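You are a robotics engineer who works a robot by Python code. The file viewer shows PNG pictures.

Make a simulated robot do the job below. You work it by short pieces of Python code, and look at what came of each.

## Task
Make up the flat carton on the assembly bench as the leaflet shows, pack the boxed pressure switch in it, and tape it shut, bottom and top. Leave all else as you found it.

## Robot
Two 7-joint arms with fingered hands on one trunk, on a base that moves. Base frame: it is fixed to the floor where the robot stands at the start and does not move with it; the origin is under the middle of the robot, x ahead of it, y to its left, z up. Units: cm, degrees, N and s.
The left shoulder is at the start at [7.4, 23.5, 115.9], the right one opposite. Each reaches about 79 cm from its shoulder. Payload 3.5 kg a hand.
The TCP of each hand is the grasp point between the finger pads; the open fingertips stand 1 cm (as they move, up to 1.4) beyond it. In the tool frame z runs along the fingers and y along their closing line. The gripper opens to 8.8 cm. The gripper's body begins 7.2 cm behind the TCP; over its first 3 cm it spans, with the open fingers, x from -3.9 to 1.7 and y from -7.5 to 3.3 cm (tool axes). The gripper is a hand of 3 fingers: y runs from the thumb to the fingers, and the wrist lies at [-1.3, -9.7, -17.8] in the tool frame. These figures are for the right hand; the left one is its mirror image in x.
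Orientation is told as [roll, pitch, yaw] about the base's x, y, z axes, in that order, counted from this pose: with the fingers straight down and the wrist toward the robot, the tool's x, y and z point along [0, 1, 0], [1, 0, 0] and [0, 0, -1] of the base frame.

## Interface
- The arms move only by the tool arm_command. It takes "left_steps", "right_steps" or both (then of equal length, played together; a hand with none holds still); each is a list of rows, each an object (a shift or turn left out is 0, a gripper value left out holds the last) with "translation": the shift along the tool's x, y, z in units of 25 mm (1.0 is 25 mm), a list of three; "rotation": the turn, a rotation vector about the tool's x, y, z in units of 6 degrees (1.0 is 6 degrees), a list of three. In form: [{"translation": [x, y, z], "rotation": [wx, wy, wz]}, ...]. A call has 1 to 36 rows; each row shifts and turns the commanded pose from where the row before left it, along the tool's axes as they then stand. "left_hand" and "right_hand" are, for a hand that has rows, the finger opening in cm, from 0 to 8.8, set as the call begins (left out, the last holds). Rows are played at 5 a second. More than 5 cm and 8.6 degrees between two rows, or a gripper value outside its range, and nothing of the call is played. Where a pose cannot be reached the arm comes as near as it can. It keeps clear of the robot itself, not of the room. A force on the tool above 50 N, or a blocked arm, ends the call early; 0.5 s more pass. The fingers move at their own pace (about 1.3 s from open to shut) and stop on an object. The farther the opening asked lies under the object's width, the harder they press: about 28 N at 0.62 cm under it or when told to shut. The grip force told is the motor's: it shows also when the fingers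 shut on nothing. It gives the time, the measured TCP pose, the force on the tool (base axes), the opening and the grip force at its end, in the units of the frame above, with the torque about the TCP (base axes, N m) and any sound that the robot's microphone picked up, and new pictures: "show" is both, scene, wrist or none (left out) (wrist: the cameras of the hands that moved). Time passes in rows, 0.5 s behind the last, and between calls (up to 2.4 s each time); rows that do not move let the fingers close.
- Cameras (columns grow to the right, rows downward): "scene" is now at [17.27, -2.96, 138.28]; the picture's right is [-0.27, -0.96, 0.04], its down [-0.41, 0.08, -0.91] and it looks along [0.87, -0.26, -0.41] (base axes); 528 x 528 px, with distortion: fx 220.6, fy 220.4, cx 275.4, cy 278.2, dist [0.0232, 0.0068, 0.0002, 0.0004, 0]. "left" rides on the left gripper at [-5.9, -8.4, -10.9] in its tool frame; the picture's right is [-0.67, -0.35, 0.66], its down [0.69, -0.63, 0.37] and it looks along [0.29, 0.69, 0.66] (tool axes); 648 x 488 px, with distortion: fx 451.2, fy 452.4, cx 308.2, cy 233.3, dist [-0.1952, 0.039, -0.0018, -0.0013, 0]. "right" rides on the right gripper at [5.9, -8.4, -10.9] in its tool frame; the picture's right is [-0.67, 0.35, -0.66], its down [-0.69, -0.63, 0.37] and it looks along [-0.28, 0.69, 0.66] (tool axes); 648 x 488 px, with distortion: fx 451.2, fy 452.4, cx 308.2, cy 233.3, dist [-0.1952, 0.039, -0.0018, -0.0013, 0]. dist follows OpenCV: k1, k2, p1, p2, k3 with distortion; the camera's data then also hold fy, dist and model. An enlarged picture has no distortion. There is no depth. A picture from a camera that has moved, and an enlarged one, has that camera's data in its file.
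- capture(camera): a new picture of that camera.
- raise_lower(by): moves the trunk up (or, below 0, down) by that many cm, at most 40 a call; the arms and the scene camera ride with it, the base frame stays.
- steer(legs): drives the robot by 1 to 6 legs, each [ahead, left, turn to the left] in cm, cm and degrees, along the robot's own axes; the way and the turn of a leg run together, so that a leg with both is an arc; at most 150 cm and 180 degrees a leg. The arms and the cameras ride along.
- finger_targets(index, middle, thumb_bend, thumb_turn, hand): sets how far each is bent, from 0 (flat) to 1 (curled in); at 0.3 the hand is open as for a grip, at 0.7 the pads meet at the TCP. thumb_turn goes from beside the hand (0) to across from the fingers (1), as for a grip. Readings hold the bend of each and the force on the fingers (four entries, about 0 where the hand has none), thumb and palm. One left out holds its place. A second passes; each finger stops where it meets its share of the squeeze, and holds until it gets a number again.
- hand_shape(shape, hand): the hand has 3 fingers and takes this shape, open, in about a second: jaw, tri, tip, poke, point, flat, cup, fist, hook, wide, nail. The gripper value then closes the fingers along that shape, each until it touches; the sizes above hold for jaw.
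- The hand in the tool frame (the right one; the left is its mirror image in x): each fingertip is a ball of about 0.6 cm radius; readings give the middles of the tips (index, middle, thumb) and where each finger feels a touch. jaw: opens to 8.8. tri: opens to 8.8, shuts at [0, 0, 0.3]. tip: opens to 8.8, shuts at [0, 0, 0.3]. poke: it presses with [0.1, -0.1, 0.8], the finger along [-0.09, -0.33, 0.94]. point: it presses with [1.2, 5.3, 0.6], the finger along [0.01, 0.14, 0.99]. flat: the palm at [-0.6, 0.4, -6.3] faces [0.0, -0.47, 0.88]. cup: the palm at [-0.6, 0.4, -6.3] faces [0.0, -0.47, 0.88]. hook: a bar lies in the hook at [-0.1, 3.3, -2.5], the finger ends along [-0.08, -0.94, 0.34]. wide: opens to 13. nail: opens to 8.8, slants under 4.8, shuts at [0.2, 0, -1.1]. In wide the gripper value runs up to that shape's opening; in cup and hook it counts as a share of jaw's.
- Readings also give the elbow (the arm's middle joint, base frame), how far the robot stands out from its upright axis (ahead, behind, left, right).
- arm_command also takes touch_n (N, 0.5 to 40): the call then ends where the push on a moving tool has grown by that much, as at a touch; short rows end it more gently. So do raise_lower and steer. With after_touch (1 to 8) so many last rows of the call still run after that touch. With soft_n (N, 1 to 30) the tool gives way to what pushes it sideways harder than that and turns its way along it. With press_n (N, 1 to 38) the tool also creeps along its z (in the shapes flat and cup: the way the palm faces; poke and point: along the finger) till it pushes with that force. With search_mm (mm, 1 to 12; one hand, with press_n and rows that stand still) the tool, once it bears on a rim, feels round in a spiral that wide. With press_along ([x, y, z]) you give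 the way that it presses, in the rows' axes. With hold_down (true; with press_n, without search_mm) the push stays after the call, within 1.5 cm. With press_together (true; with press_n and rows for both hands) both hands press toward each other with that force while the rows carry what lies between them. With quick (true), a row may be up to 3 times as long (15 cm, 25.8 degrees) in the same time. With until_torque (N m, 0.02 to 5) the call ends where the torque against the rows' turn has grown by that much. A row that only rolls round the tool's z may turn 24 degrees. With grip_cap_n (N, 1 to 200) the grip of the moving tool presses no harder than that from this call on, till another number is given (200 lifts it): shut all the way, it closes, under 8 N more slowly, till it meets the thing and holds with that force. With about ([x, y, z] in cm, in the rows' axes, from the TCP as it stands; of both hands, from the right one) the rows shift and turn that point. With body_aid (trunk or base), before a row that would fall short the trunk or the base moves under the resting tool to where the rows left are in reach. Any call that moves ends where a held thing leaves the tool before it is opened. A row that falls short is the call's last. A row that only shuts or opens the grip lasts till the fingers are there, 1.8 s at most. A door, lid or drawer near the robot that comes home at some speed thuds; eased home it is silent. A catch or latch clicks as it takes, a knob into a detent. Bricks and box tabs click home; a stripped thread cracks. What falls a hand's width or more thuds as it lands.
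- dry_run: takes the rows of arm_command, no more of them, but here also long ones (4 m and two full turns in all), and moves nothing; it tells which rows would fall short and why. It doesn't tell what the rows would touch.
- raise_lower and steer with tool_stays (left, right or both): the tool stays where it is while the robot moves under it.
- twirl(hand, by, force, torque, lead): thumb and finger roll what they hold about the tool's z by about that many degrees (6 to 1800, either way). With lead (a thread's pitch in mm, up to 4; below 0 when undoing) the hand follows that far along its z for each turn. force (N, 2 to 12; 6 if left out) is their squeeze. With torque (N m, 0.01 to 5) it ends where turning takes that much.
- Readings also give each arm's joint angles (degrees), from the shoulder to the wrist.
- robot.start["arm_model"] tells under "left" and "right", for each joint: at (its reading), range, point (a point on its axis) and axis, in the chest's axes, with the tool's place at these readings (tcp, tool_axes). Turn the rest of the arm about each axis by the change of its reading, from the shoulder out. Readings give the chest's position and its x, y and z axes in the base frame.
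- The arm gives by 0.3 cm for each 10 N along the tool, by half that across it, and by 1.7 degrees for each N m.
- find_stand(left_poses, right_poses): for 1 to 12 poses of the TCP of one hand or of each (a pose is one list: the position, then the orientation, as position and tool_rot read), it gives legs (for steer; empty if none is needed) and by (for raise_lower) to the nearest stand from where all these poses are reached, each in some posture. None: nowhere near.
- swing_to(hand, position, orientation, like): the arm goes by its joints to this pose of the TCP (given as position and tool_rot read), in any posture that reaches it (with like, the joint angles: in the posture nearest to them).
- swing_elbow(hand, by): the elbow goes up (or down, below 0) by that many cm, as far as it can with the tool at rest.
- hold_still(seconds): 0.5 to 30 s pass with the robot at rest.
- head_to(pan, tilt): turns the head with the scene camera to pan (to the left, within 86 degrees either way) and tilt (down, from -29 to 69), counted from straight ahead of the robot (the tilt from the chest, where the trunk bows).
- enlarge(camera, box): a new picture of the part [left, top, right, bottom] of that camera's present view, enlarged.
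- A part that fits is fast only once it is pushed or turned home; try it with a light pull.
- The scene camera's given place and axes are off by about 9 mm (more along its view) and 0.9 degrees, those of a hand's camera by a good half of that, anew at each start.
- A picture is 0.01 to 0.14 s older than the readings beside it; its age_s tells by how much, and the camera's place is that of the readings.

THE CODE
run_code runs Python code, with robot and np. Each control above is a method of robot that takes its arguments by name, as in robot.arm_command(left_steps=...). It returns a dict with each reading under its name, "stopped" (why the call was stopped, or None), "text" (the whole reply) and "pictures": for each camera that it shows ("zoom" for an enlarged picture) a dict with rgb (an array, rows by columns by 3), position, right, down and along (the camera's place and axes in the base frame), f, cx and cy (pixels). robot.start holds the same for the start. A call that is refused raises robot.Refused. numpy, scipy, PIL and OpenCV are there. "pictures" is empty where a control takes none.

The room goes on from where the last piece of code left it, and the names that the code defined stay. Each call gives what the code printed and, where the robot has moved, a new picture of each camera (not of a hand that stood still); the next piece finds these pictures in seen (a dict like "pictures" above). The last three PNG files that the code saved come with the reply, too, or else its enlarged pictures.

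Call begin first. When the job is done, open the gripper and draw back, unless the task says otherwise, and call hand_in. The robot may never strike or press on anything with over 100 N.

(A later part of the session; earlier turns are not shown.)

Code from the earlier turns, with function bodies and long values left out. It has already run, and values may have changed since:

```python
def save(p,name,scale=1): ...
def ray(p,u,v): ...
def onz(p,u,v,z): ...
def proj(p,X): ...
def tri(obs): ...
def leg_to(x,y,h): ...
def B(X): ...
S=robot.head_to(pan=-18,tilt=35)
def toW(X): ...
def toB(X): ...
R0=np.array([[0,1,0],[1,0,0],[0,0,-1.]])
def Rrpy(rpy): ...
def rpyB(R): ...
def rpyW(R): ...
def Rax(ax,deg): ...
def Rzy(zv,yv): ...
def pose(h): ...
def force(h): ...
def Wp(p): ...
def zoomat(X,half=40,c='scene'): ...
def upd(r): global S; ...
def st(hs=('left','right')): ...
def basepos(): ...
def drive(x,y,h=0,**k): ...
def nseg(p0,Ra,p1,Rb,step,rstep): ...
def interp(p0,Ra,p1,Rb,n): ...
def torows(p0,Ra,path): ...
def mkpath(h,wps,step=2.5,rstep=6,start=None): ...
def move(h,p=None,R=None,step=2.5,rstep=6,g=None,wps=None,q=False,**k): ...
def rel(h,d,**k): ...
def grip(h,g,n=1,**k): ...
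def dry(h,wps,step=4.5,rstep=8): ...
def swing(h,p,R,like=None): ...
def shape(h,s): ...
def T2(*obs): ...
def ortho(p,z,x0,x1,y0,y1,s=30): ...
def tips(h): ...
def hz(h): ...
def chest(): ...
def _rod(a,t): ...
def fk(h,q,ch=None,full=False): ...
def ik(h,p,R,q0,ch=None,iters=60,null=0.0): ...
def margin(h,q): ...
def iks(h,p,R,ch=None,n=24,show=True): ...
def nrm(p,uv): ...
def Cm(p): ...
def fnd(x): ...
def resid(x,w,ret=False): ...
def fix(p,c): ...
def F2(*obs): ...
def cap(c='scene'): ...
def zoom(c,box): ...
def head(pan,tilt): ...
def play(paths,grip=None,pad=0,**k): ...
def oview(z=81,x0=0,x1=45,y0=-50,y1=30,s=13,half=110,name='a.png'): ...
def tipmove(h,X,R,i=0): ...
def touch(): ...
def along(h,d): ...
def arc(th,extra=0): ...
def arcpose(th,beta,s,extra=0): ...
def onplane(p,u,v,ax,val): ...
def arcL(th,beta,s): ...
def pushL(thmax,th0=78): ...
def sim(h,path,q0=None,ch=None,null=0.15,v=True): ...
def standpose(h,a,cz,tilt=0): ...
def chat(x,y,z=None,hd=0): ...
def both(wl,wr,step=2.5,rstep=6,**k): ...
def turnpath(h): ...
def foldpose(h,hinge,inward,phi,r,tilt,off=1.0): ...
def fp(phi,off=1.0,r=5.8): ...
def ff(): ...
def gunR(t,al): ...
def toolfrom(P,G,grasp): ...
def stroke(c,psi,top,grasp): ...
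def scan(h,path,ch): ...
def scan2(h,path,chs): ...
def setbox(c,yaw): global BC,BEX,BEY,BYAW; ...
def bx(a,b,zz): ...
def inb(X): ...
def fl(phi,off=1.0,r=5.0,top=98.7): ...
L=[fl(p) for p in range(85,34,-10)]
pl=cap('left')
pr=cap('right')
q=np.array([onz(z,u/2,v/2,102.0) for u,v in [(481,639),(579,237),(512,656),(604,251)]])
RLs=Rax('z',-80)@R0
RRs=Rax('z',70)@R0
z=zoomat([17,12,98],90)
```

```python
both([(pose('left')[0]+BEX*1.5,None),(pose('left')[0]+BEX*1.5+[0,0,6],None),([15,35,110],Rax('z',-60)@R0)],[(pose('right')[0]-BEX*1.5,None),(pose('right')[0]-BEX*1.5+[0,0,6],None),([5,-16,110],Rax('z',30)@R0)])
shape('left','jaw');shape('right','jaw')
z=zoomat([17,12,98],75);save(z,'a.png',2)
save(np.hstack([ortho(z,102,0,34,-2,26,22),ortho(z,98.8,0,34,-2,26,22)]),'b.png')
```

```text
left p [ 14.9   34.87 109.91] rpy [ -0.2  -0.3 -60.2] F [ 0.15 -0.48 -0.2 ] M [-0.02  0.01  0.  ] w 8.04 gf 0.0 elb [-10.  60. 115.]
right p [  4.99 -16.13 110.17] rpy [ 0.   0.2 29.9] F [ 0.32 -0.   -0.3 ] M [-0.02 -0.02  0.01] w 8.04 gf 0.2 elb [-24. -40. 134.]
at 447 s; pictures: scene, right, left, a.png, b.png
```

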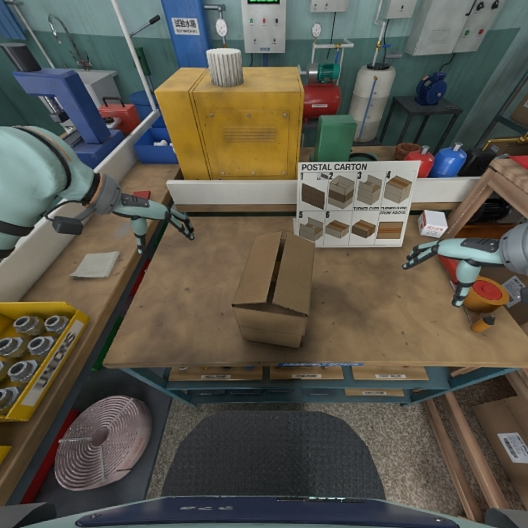

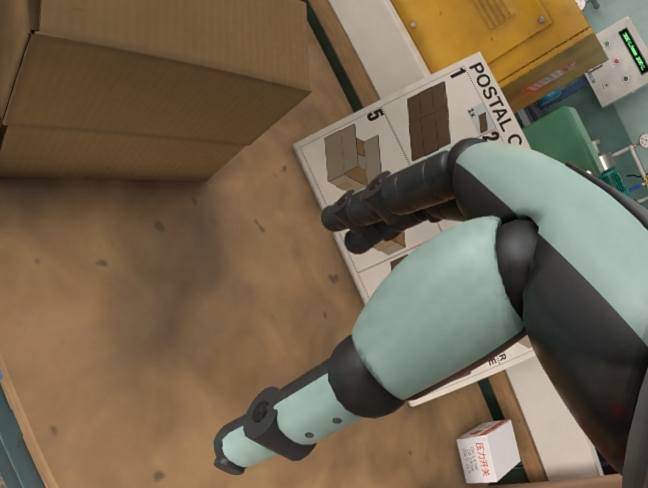

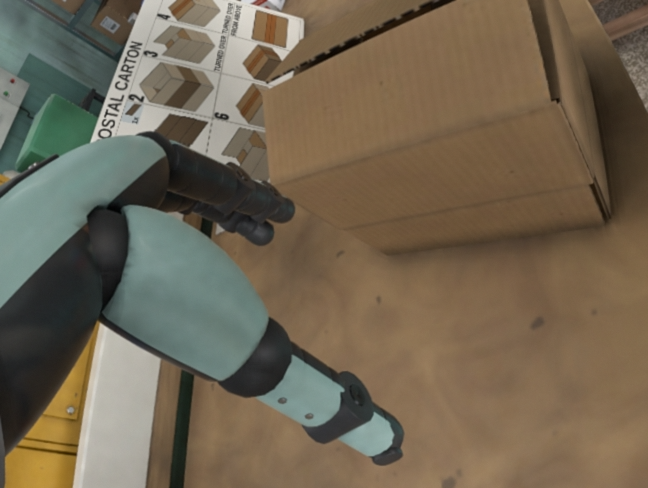

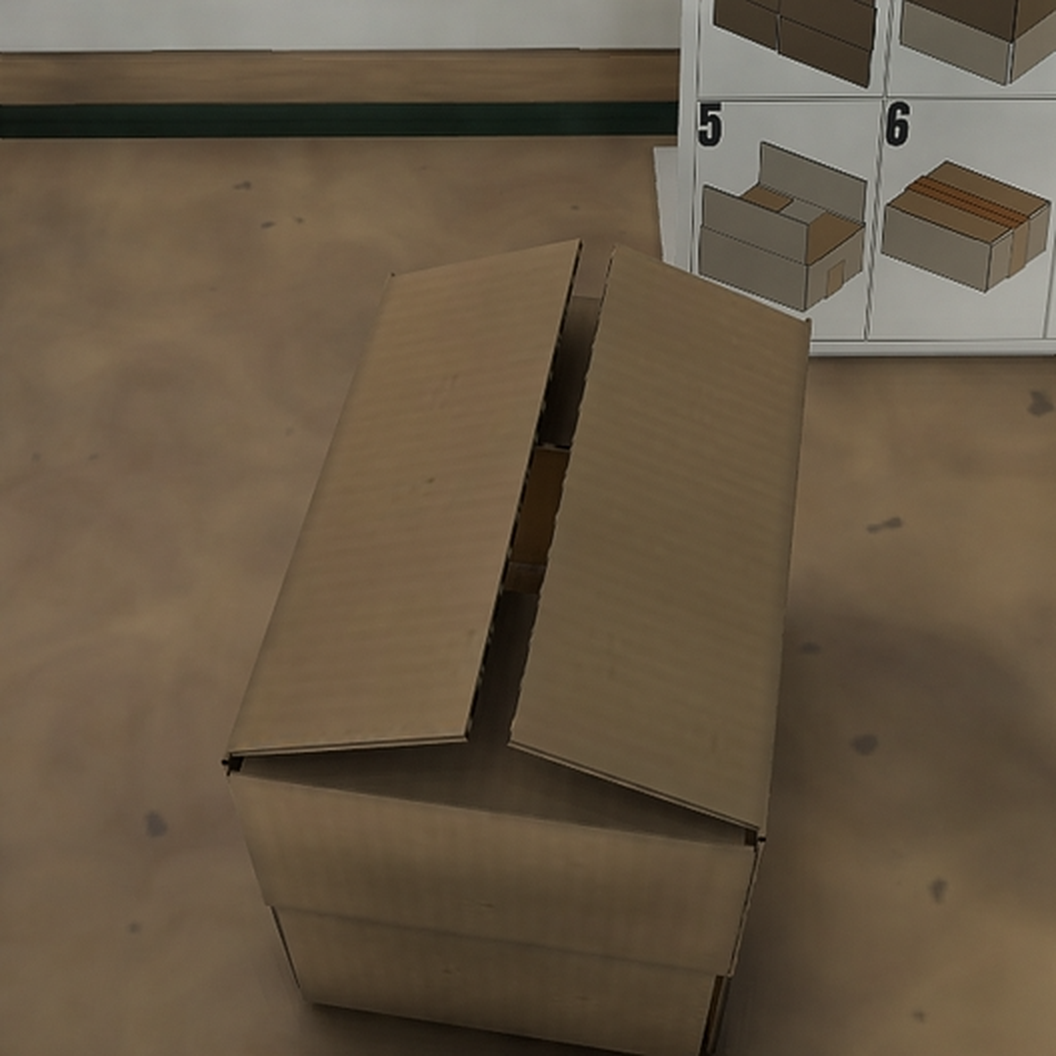

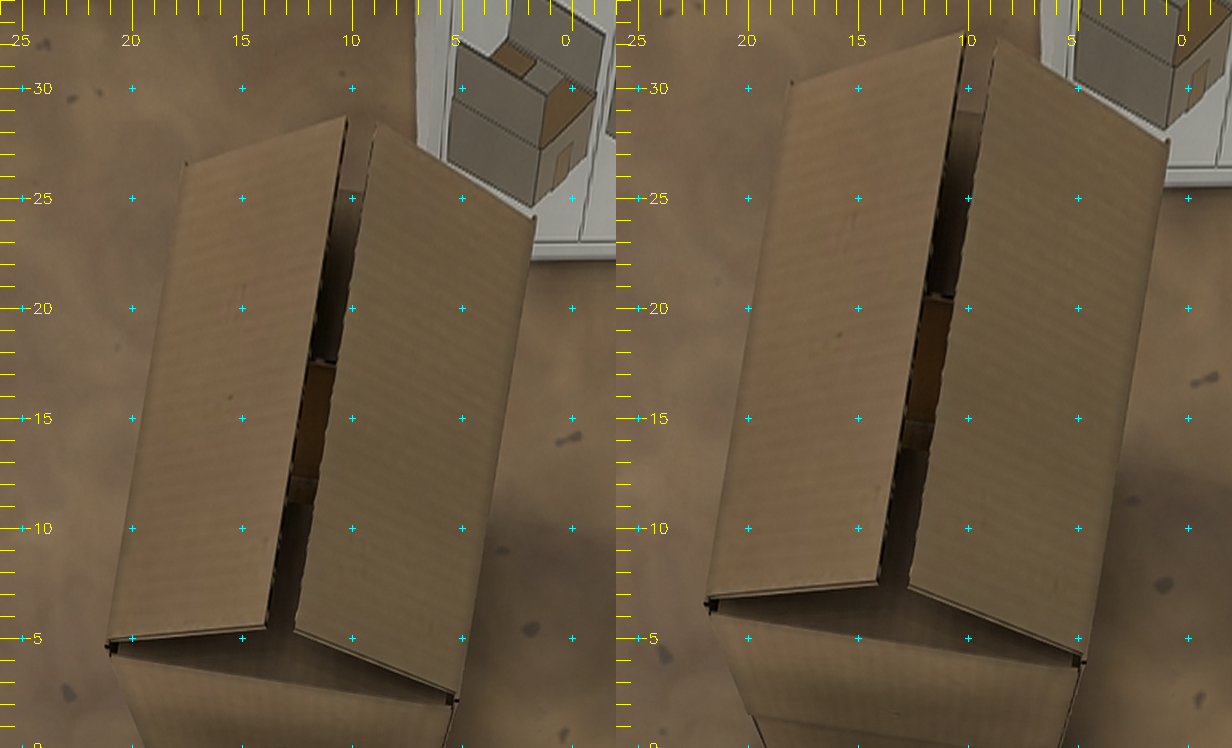

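```python
def boxfrom(z,uv,zz,s=2):
    q=np.array([onz(z,u/s,v/s,zz) for u,v in uv]);d=q[1]-q[0]+q[3]-q[2];setbox(q.mean(0),np.degrees(np.arctan2(d[1],d[0])));print(inb(q))
boxfrom(z,[(224,762),(391,272),(766,840),(810,319)],98.75)
RG=Rax('z',-89)@R0;PG=np.array([30.7,-49.25,81.1])
for b,cz,hd in [((-27,-14),116,0),((-27,-18),112,0),((-28,-14),116,-15)]:
    print(b,cz,hd);iks('right',PG,RG,chat(*b,cz,hd),n=16)
print(S['right_joint angles'],chest()[0])
P5=head(-65,35);save(P5,'a.png',2)
```

```text
box [17.13 11.35  0.  ] -9.103934733940255
[[-12.11   8.77  98.75]
 [ 12.05   8.74  98.75]
 [-12.02  -8.77  98.75]
 [ 12.08  -8.74  98.75]]
(-27, -14) 116 0
right [  85.   38. -117.   53. -120.   86.  -77.] margin 30 elbow [  6. -46. 115.]
right [  54.   30.  -36.   53.   59. -123.  149.] margin 23 elbow [  2. -47. 102.]
right [  53.   -0.   33.   53.   91.  107. -138.] margin 23 elbow [  1. -35.  98.]
right [ 59.  -6.  53.  53. -42. -96. 101.] margin 17 elbow [  2. -32. 100.]
right [  72.  -11.   86.   53.   60.   78. -131.] margin 12 elbow [  3. -29. 104.]
(-27, -18) 112 0
right [  92.   37. -119.   59. -119.   91.  -76.] margin 28 elbow [  7. -49. 114.]
right [  54.   -3.   27.   59.   86.  120. -145.] margin 20 elbow [  1. -37.  95.]
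right [  62.  -12.   53.   59.  -43. -103.  102.] margin 11 elbow [  1. -33.  97.]
right [  75.   41.  -82.   59.   98. -115.  165.] margin 7 elbow [  5. -52. 108.]
right [  80.  -17.   94.   60.   52.   80. -133.] margin 6 elbow [  3. -29. 103.]
(-28, -14) 116 -15
[56.0, 110.5, -52.2, 139.6, 101.2, -48.4, 37.4] [-31.83  11.87 123.63]
at 448 s; pictures: scene, a.png
```

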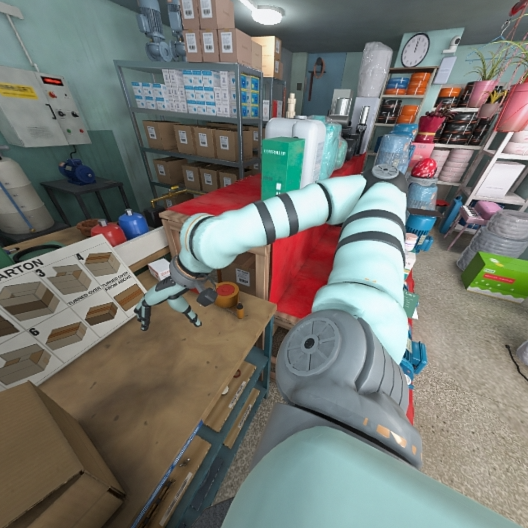

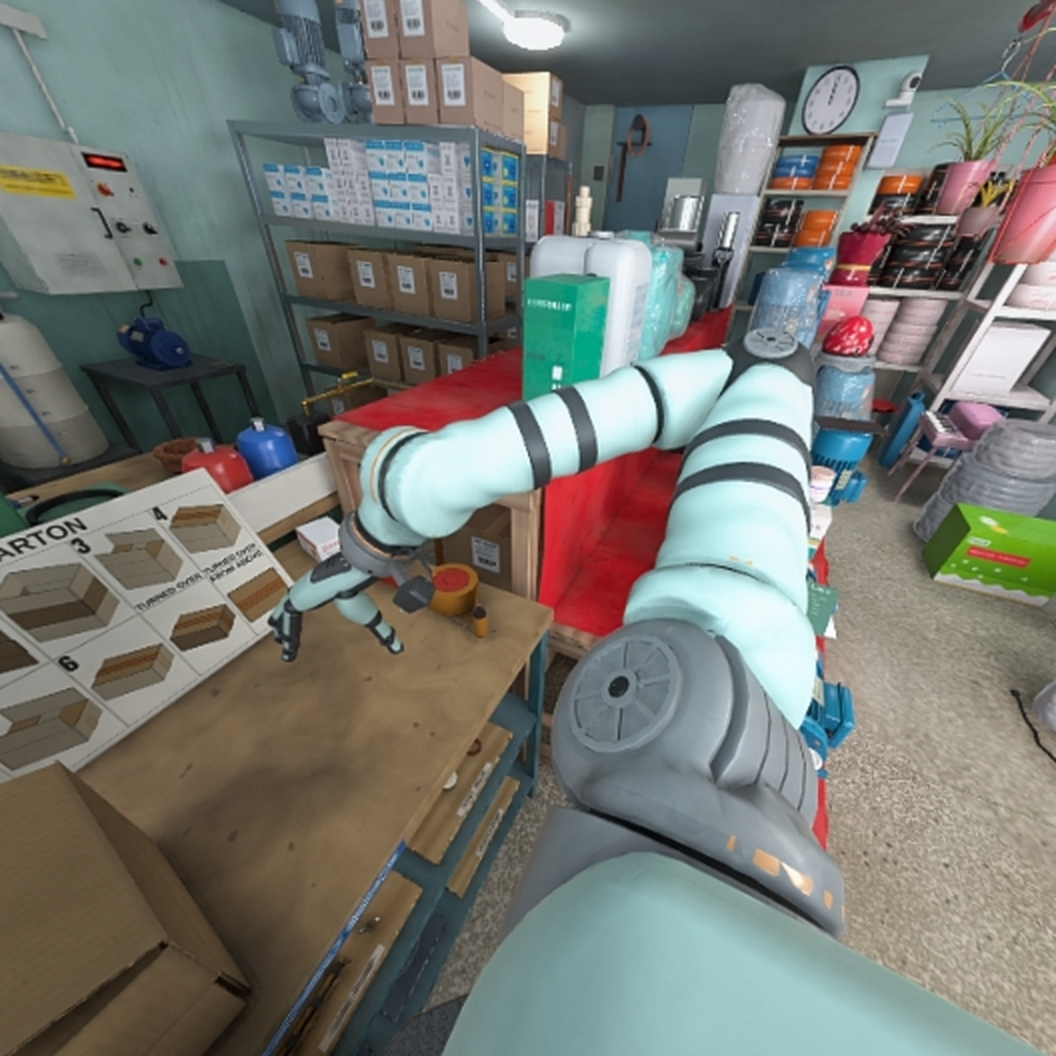

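```python
move('left',[0,48,115],Rax('z',-40)@R0,q=True)
move('right',[12,-14,112],Rax('z',-10)@R0,q=True)
drive(-28,-14,0)
upd(robot.raise_lower(by=-7));st()
head(-25,42)
w=[(PG+[-6,4,14],Rax('z',-50)@R0),(PG+[0,0,12],RG),(PG,RG)]
o=sim('right',mkpath('right',w));dry('right',w)
```

```text
base [-28.42 -14.1   -0.6 ] None
left p [  2.9   21.86 108.06] rpy [  0.3   0.1 -40.2] F [-0.09  0.35 -1.1 ] M [-0.03  0.02  0.02] w 8.57 gf 0.0 elb [-28.  40. 114.]
right p [ 14.58 -40.21 104.98] rpy [ -0.2   0.1 -10.3] F [ 0.67  0.72 -0.1 ] M [ 0.03 -0.    0.02] w 8.23 gf 0.0 elb [-10. -65. 122.]
right worst err 0.01 min margin 9 end q [  73.   43.  -81.   57.   90. -107.  159.] elbow [  5. -50. 110.]
every row is in reach
right fingertips at the last pose, as now bent (base frame): [[244.1, -84.1, 81.0], [242.9, -84.8, 81.0], [240.3, -75.1, 81.2]]
at 459 s; pictures: scene, right, left
```

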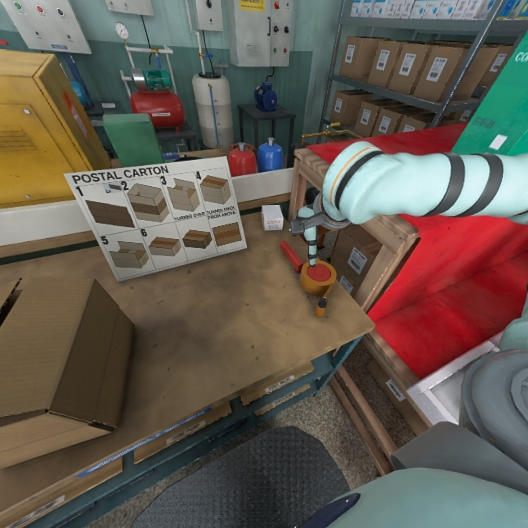

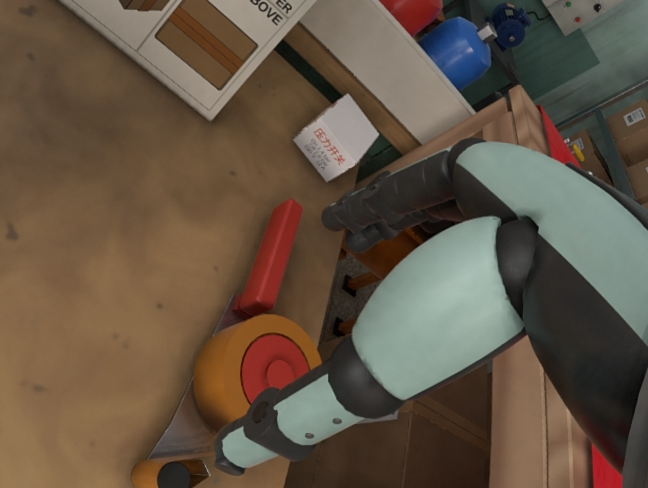

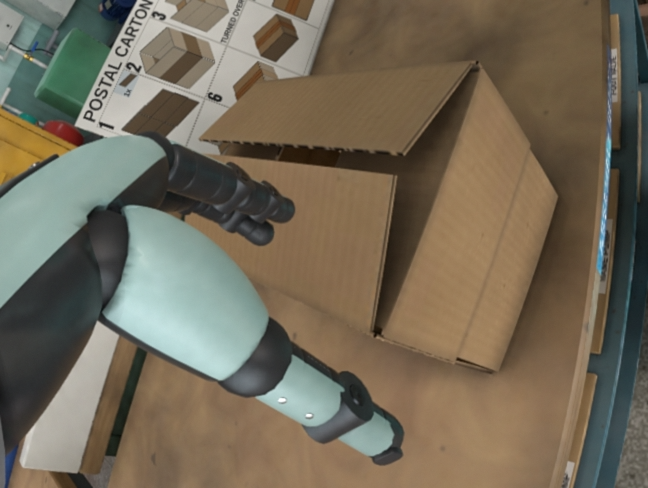

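```python
move('right',wps=w[:2]+[(PG+[0,0,6],RG)],g=6);print(S['right_joint angles'])
z=zoomat([28,-49,86],45);save(z,'a.png',2)
```

```text
right p [ 30.9  -49.45  87.22] rpy [  0.4  -0.3 -89. ] F [ 0.09 -0.98 -0.3 ] M [-0.01  0.01  0.01] w 6.05 gf 0.2 elb [  4. -52. 112.]
[75.6, 49.0, -75.2, 67.0, 95.7, -119.2, 164.6]
at 464 s; pictures: scene, right, a.png
```

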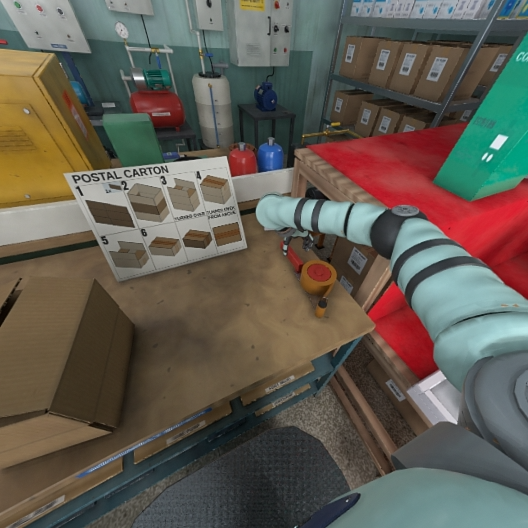

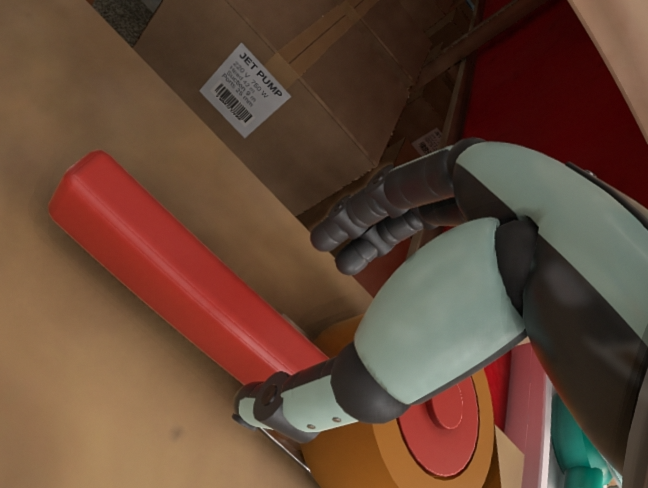

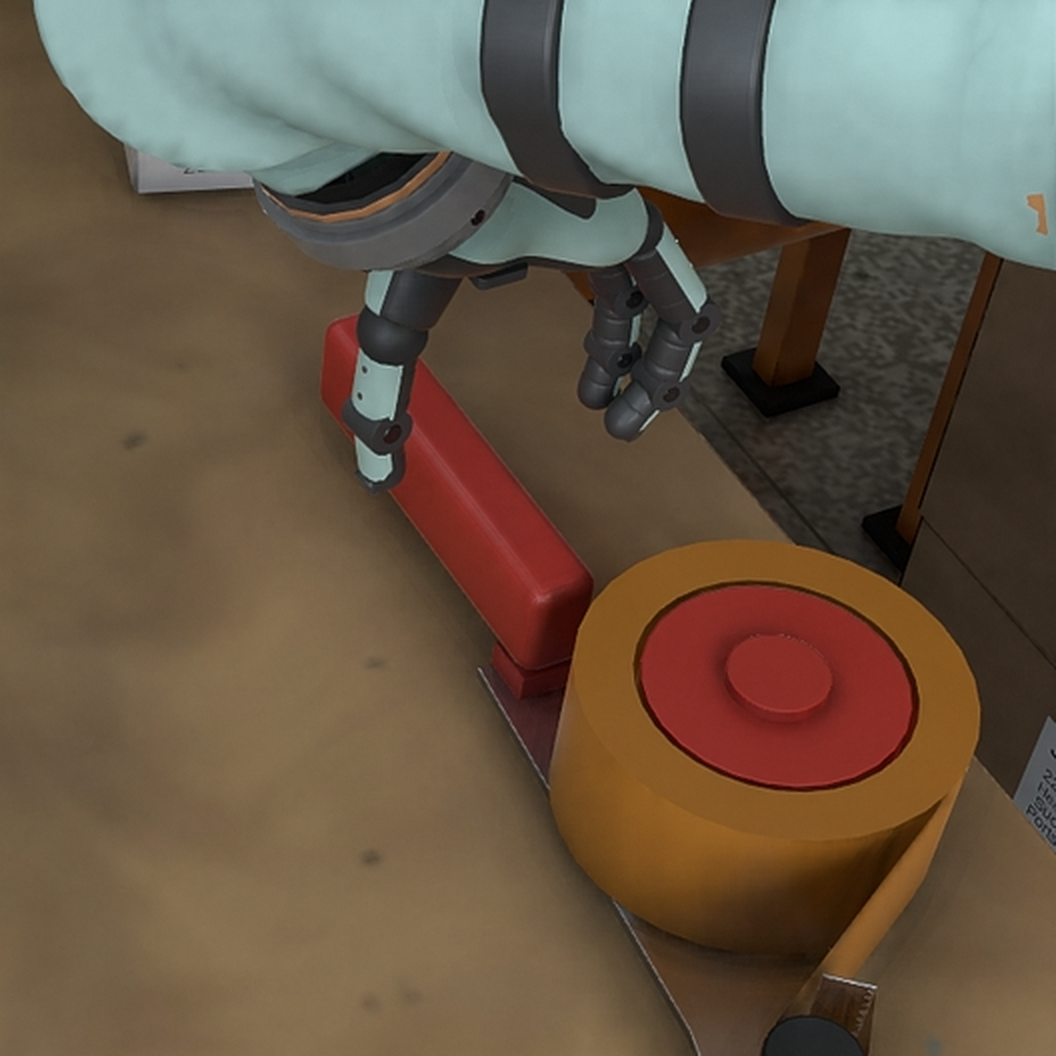

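```python
move('right',PG+[0,0,0.1],RG,step=.6,touch_n=4)
grip('right',0,10,grip_cap_n=200);touch();print(S['right_fingertips'],S['right_bend'])
z=zoomat([28,-49,84],45);save(z,'a.png',2)
```

```text
right p [ 30.75 -49.12  81.18] rpy [  0.    0.2 -88.9] F [-0.73  0.04 -0.5 ] M [0.   0.01 0.  ] w 6.05 gf 0.0 elb [  4. -51. 109.]
right p [ 30.73 -49.09  81.13] rpy [  0.1   0.2 -89. ] F [ 0.38 -0.13  0.4 ] M [ 0.   -0.02 -0.05] w 1.09 gf 27.7 elb [  4. -51. 109.]
left_finger forces: [0.0, 0.1, 0.0, 0.1, 0.1, 0.0]
right_finger forces: [18.8, 1.7, 0.0, 0.0, 24.1, 0.0]
right_touch: [[0.53, 1.5, -1.23], [-0.81, 1.58, -1.14], [-0.03, -0.46, -1.37]]
[[0.49, 0.83, 0.1], [-0.8, 0.52, -0.11], [-0.04, -0.14, -0.13]] [0.7, 0.72, 0.68, 1.0]
at 471 s; pictures: scene, right, a.png
```

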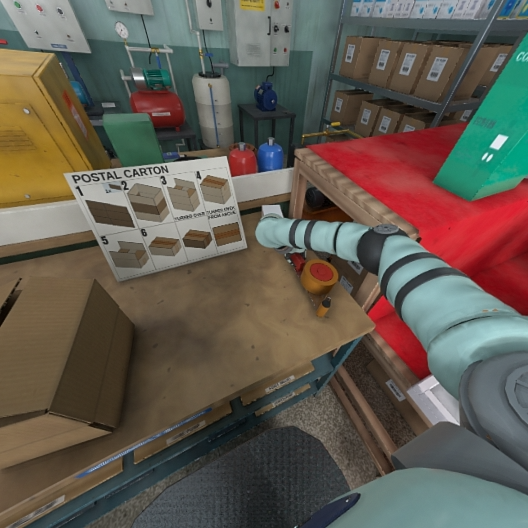

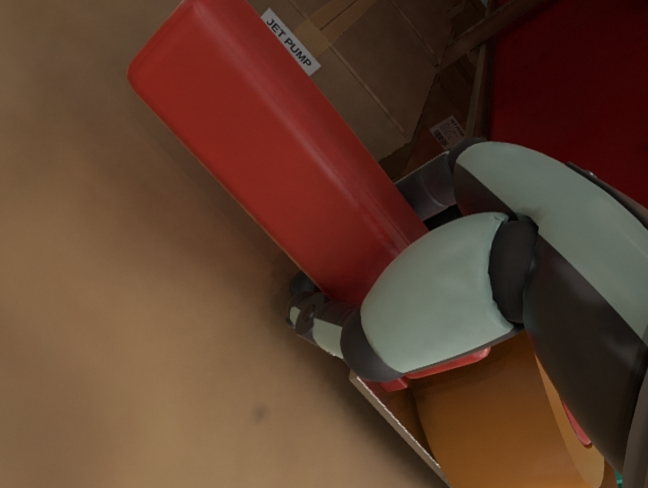

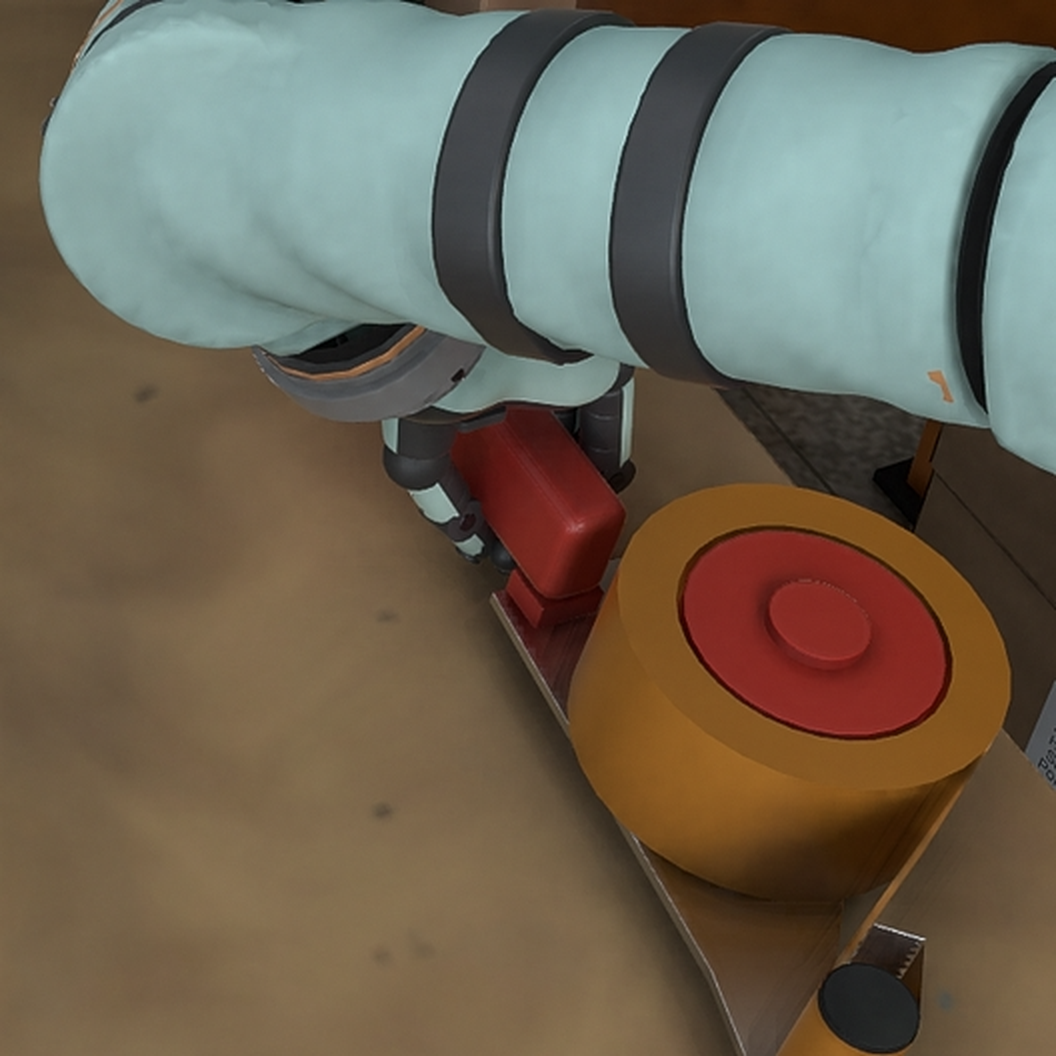

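```python
def hs(h='right'):
    print('bend',S[h+'_bend'],'ff',S[h+'_finger forces'],'tips',S[h+'_fingertips'],[l for l in S['text'].split('\n') if h+'_touch' in l],'gf',S[h+'_finger_force'])
upd(robot.finger_targets(hand='right',index=1,middle=1,thumb_bend=1));hs();st('right')
upd(robot.hold_still(seconds=1));hs();st('right')
z=zoomat([28,-49,84],45);save(z,'a.png',2)
```

```text
bend [0.72, 0.74, 0.67, 1.0] ff [12.2, 9.7, 0.0, 0.0, 21.4, 0.0] tips [[0.14, 0.52, -0.15], [-0.88, -0.02, -0.41], [0.0, -0.42, 0.01]] ['right_touch: [[0.19, 1.3, -1.34], [-0.86, 1.37, -1.22], [0.04, -0.95, -1.55]]'] gf 22.1
right p [ 30.74 -49.12  81.13] rpy [  0.2   0.4 -88.6] F [-0.51  0.07 -0.4 ] M [ 0.14 -0.07  0.08] w 0.0 gf 22.1 elb [  4. -51. 109.]
bend [0.72, 0.74, 0.67, 1.0] ff [12.2, 9.8, 0.0, 0.0, 21.6, 0.0] tips [[0.14, 0.52, -0.15], [-0.88, -0.02, -0.41], [0.0, -0.42, 0.01]] ['right_touch: [[0.22, 1.33, -1.36], [-0.8, 1.4, -1.18], [0.02, -0.94, -1.52]]'] gf 21.8
right p [ 30.74 -49.12  81.13] rpy [  0.2   0.4 -88.7] F [-0.76 -0.37  0.9 ] M [ 0.14 -0.05  0.1 ] w 0.0 gf 21.8 elb [  4. -51. 109.]
at 473 s; pictures: scene, right, a.png
```

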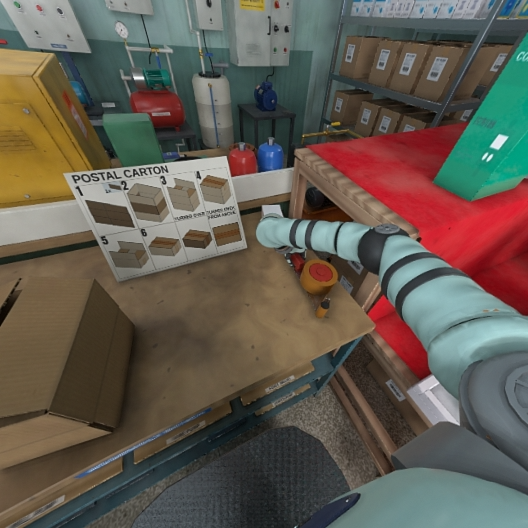

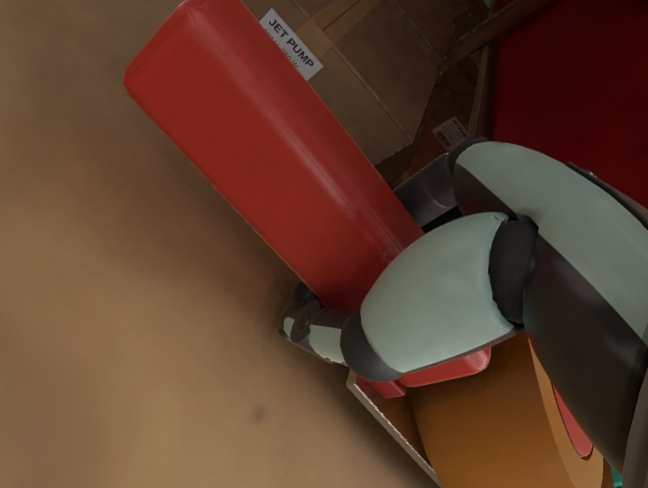

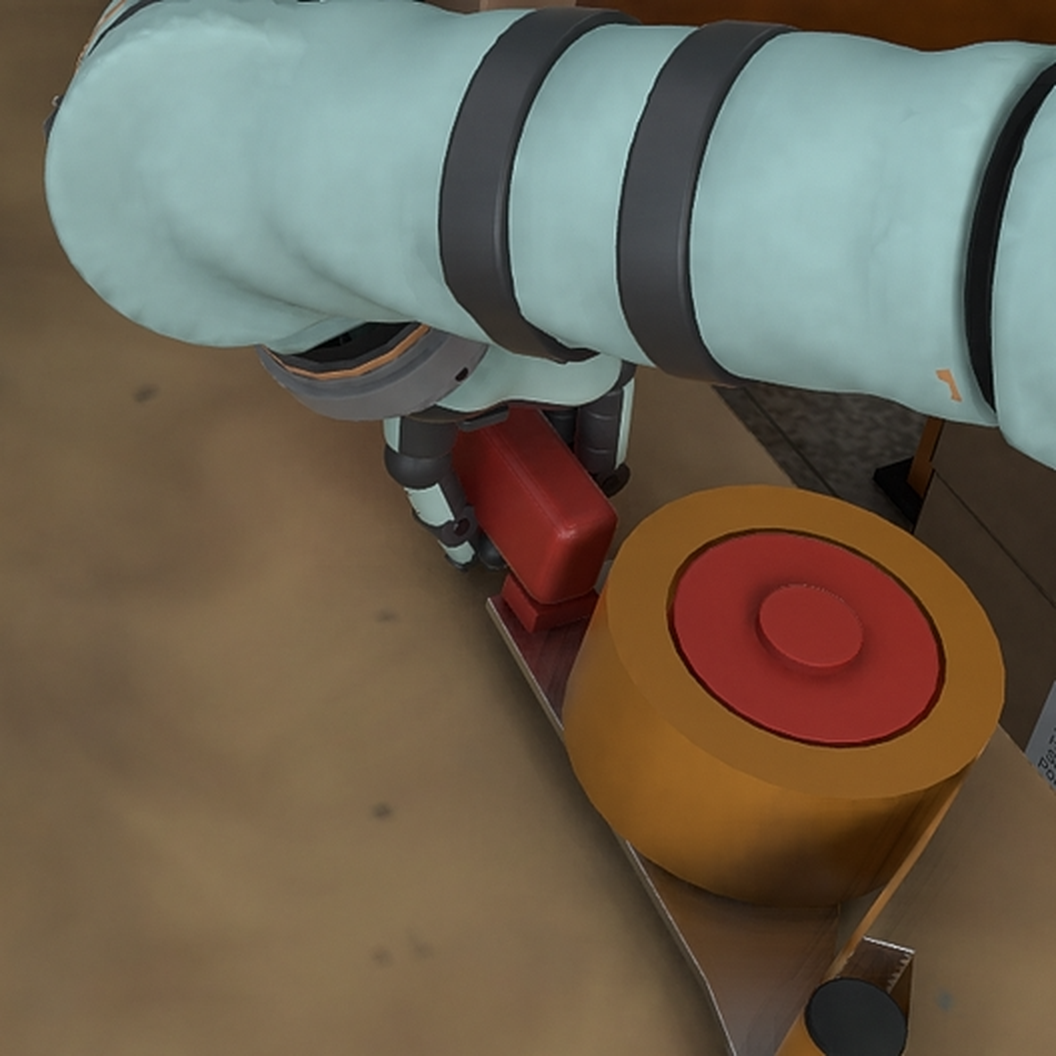

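```python
rel('right',[0,0,3],step=.4,pad=6);hs()
z=zoomat([22,-49,84],55);save(z,'a.png',2)
```

```text
right p [ 30.57 -49.11  84.2 ] rpy [ -0.2   0.4 -88.7] F [-0.12  0.25 -3.5 ] M [ 0.15 -0.12  0.02] w 0.0 gf 20.8 elb [  4. -52. 110.]
bend [0.72, 0.74, 0.67, 1.0] ff [10.0, 11.0, 0.1, 0.0, 20.5, 0.1] tips [[0.2, 0.35, -0.13], [-0.88, -0.02, -0.41], [0.0, -0.42, 0.01]] ['right_touch: [[0.15, 1.42, -1.41], [-0.81, 1.24, -1.18], [0.02, -0.87, -1.48]]'] gf 20.8
at 476 s; pictures: scene, right, a.png
```

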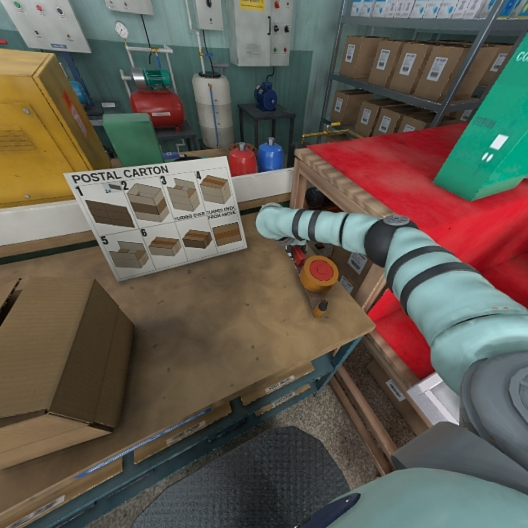

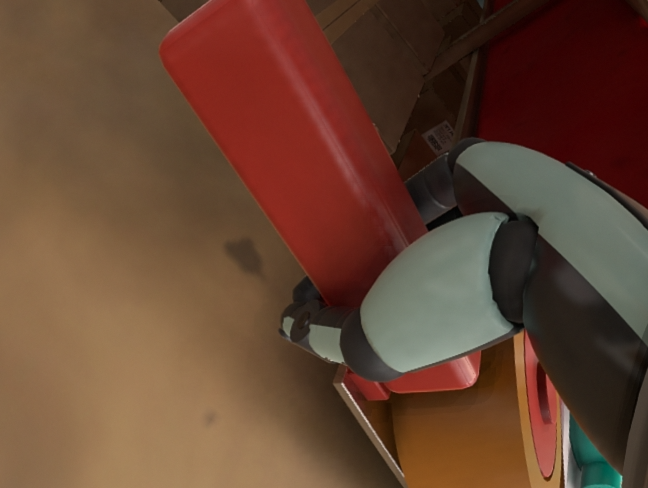

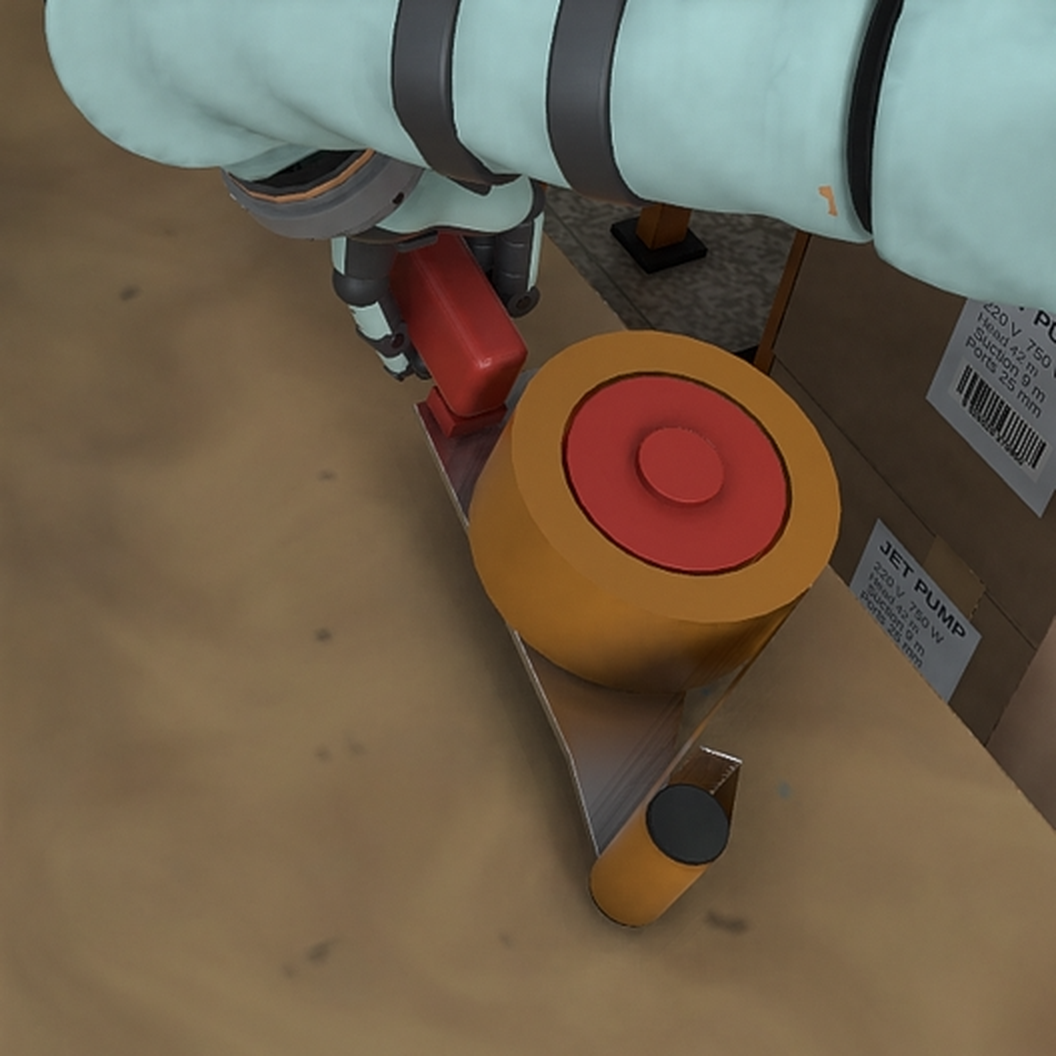

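```python
for i in range(3):
    rel('right',[0,1,1.6],step=.4,pad=6);hs()
z=zoomat([22,-47,86],55);save(z,'a.png',2)
```

```text
right p [ 30.61 -47.95  85.76] rpy [ -0.4   0.4 -88.7] F [ 0.98 -0.23 -2.8 ] M [ 0.13 -0.13  0.05] w 0.0 gf 15.9 elb [  5. -51. 111.]
bend [0.72, 0.74, 0.67, 1.0] ff [8.8, 10.8, 0.1, 0.0, 12.1, 0.0] tips [[0.2, 0.35, -0.13], [-0.88, -0.02, -0.41], [0.02, -0.5, 0.05]] ['right_touch: [[0.02, 1.39, -1.49], [-0.82, 1.32, -1.16], [-0.01, -0.88, -1.47]]'] gf 15.9
right p [ 30.65 -47.1   87.42] rpy [ -0.2   0.6 -88.9] F [ 0.76 -0.26 -1.2 ] M [ 0.2  -0.01  0.02] w 0.0 gf 7.5 elb [  5. -51. 112.]
bend [0.74, 0.77, 0.69, 1.0] ff [5.3, 2.3, 0.0, 0.0, 6.8, 0.7] tips [[0.42, 0.04, -0.26], [-0.76, -0.42, -0.63], [0.14, -0.55, 0.22]] ['right_touch: [[0.77, 1.86, -5.8], [-1.05, 0.74, -1.3], [0.14, -1.27, -2.86]]'] gf 7.5
right p [ 30.56 -45.95  88.96] rpy [  0.2   0.3 -88.7] F [ 0.41 -0.04 -4.1 ] M [ 0.13 -0.33  0.01] w 0.0 gf 12.3 elb [  5. -51. 113.]
bend [0.75, 0.76, 0.7, 1.0] ff [4.1, 9.9, 0.0, 0.0, 7.9, 3.0] tips [[0.36, -0.2, -0.47], [-0.76, -0.42, -0.63], [-0.01, -0.86, 0.37]] ['right_touch: [[0.76, 1.98, -5.94], [-0.98, 0.8, -1.17], [0.12, -1.31, -2.71]]'] gf 12.3
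at 484 s; pictures: scene, right, a.png
```

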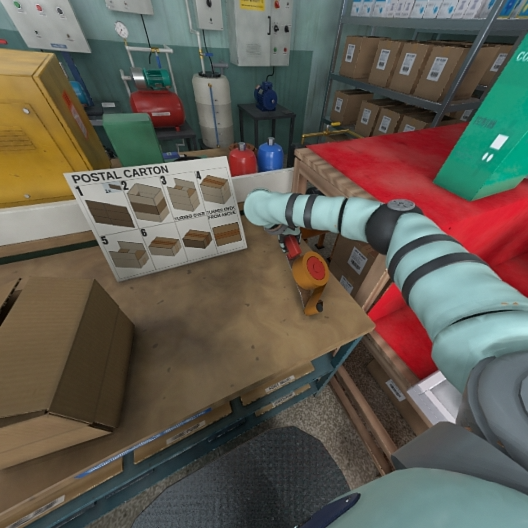

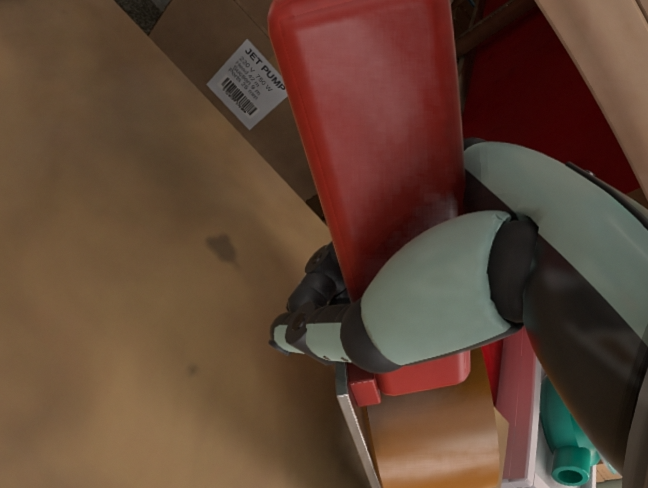

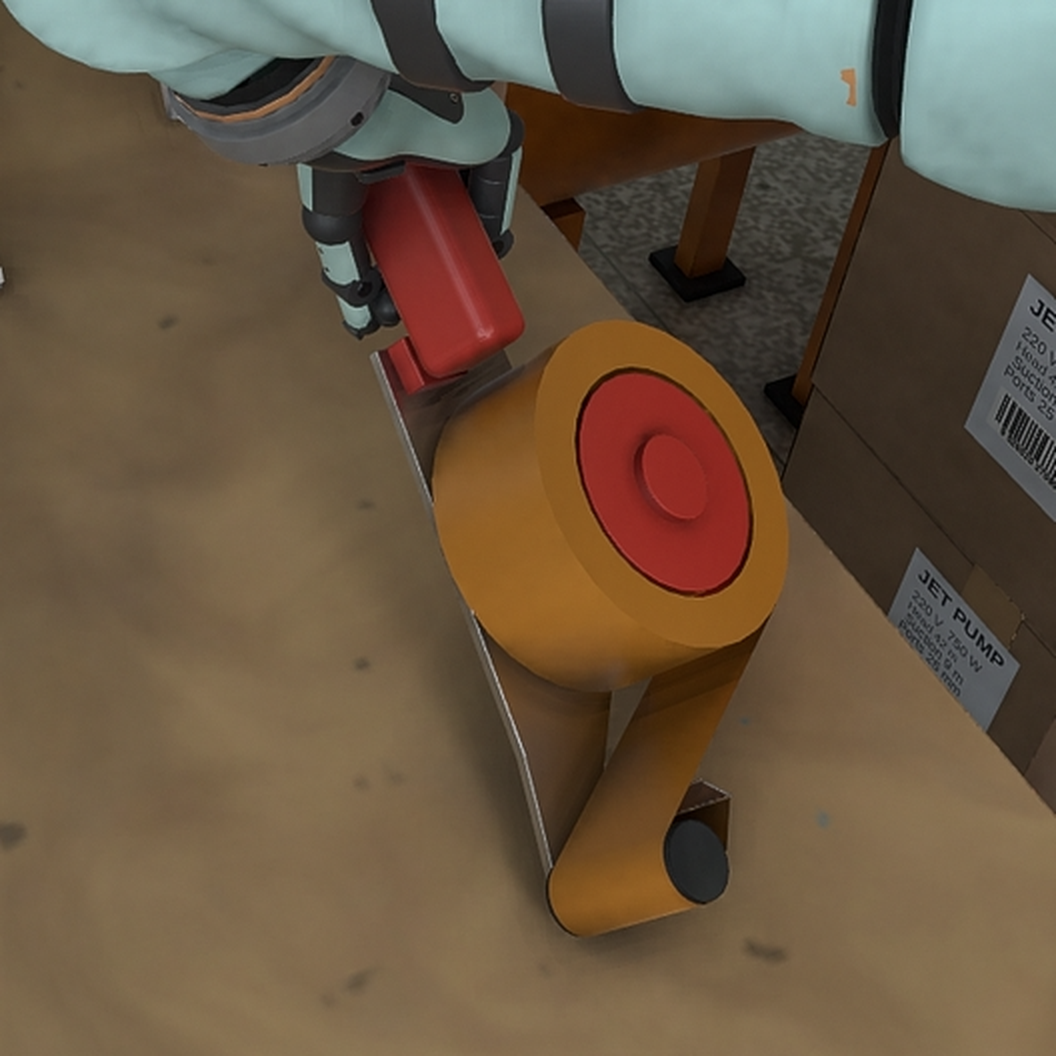

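```python
rel('right',[0,2,-3],step=.4,pad=2);hs()
rel('right',[0,1,-3],step=.4,pad=2);hs()
move('right',pose('right')[0]*[1,1,0]+[0,0,81.4],None,step=.3,pad=2,touch_n=6);hs()
z=zoomat([22,-45,86],55);save(z,'a.png',2)
```

```text
right p [ 30.47 -44.04  85.97] rpy [ -0.3   0.2 -88.9] F [-0.16 -0.16 -1.6 ] M [0.12 0.07 0.11] w 0.0 gf 6.4 elb [  5. -50. 111.]
bend [0.77, 0.77, 0.7, 1.0] ff [4.9, 2.3, 0.0, 0.0, 5.9, 0.0] tips [[0.38, -0.31, -0.74], [-0.87, -0.56, -0.83], [-0.01, -0.98, 0.4]] ['right_touch: [[0.81, 1.82, -5.78], [-1.06, 0.78, -1.51], [0.02, -1.31, -2.81]]'] gf 6.4
right p [ 30.63 -43.27  82.92] rpy [ -0.1   0.1 -88.9] F [ 1.   -0.77 -0.6 ] M [0.01 0.01 0.02] w 0.0 gf 2.4 elb [  5. -48. 109.]
bend [0.78, 0.79, 0.7, 1.0] ff [0.2, 2.4, 0.0, 0.1, 3.4, 0.1] tips [[0.42, -0.64, -0.8], [-0.96, -0.84, -1.1], [-0.01, -1.09, 0.43]] ['right_touch: [-, [-0.99, 0.93, -2.0], [0.11, -1.31, -2.57]]'] gf 2.4
right p [ 30.57 -43.14  81.43] rpy [  0.1   0.4 -88.8] F [ 0.63 -0.01 -1.4 ] M [-0.01  0.    0.07] w 0.06 gf 5.7 elb [  6. -48. 109.]
bend [0.78, 0.81, 0.7, 1.0] ff [0.2, 4.1, 0.0, 0.1, 7.5, 0.0] tips [[0.45, -0.65, -0.85], [-0.91, -1.07, -1.45], [-0.01, -1.33, 0.53]] ['right_touch: [-, [-0.88, 0.92, -2.2], [0.01, -1.3, -2.1]]'] gf 5.7
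at 490 s; pictures: scene, right, a.png
```

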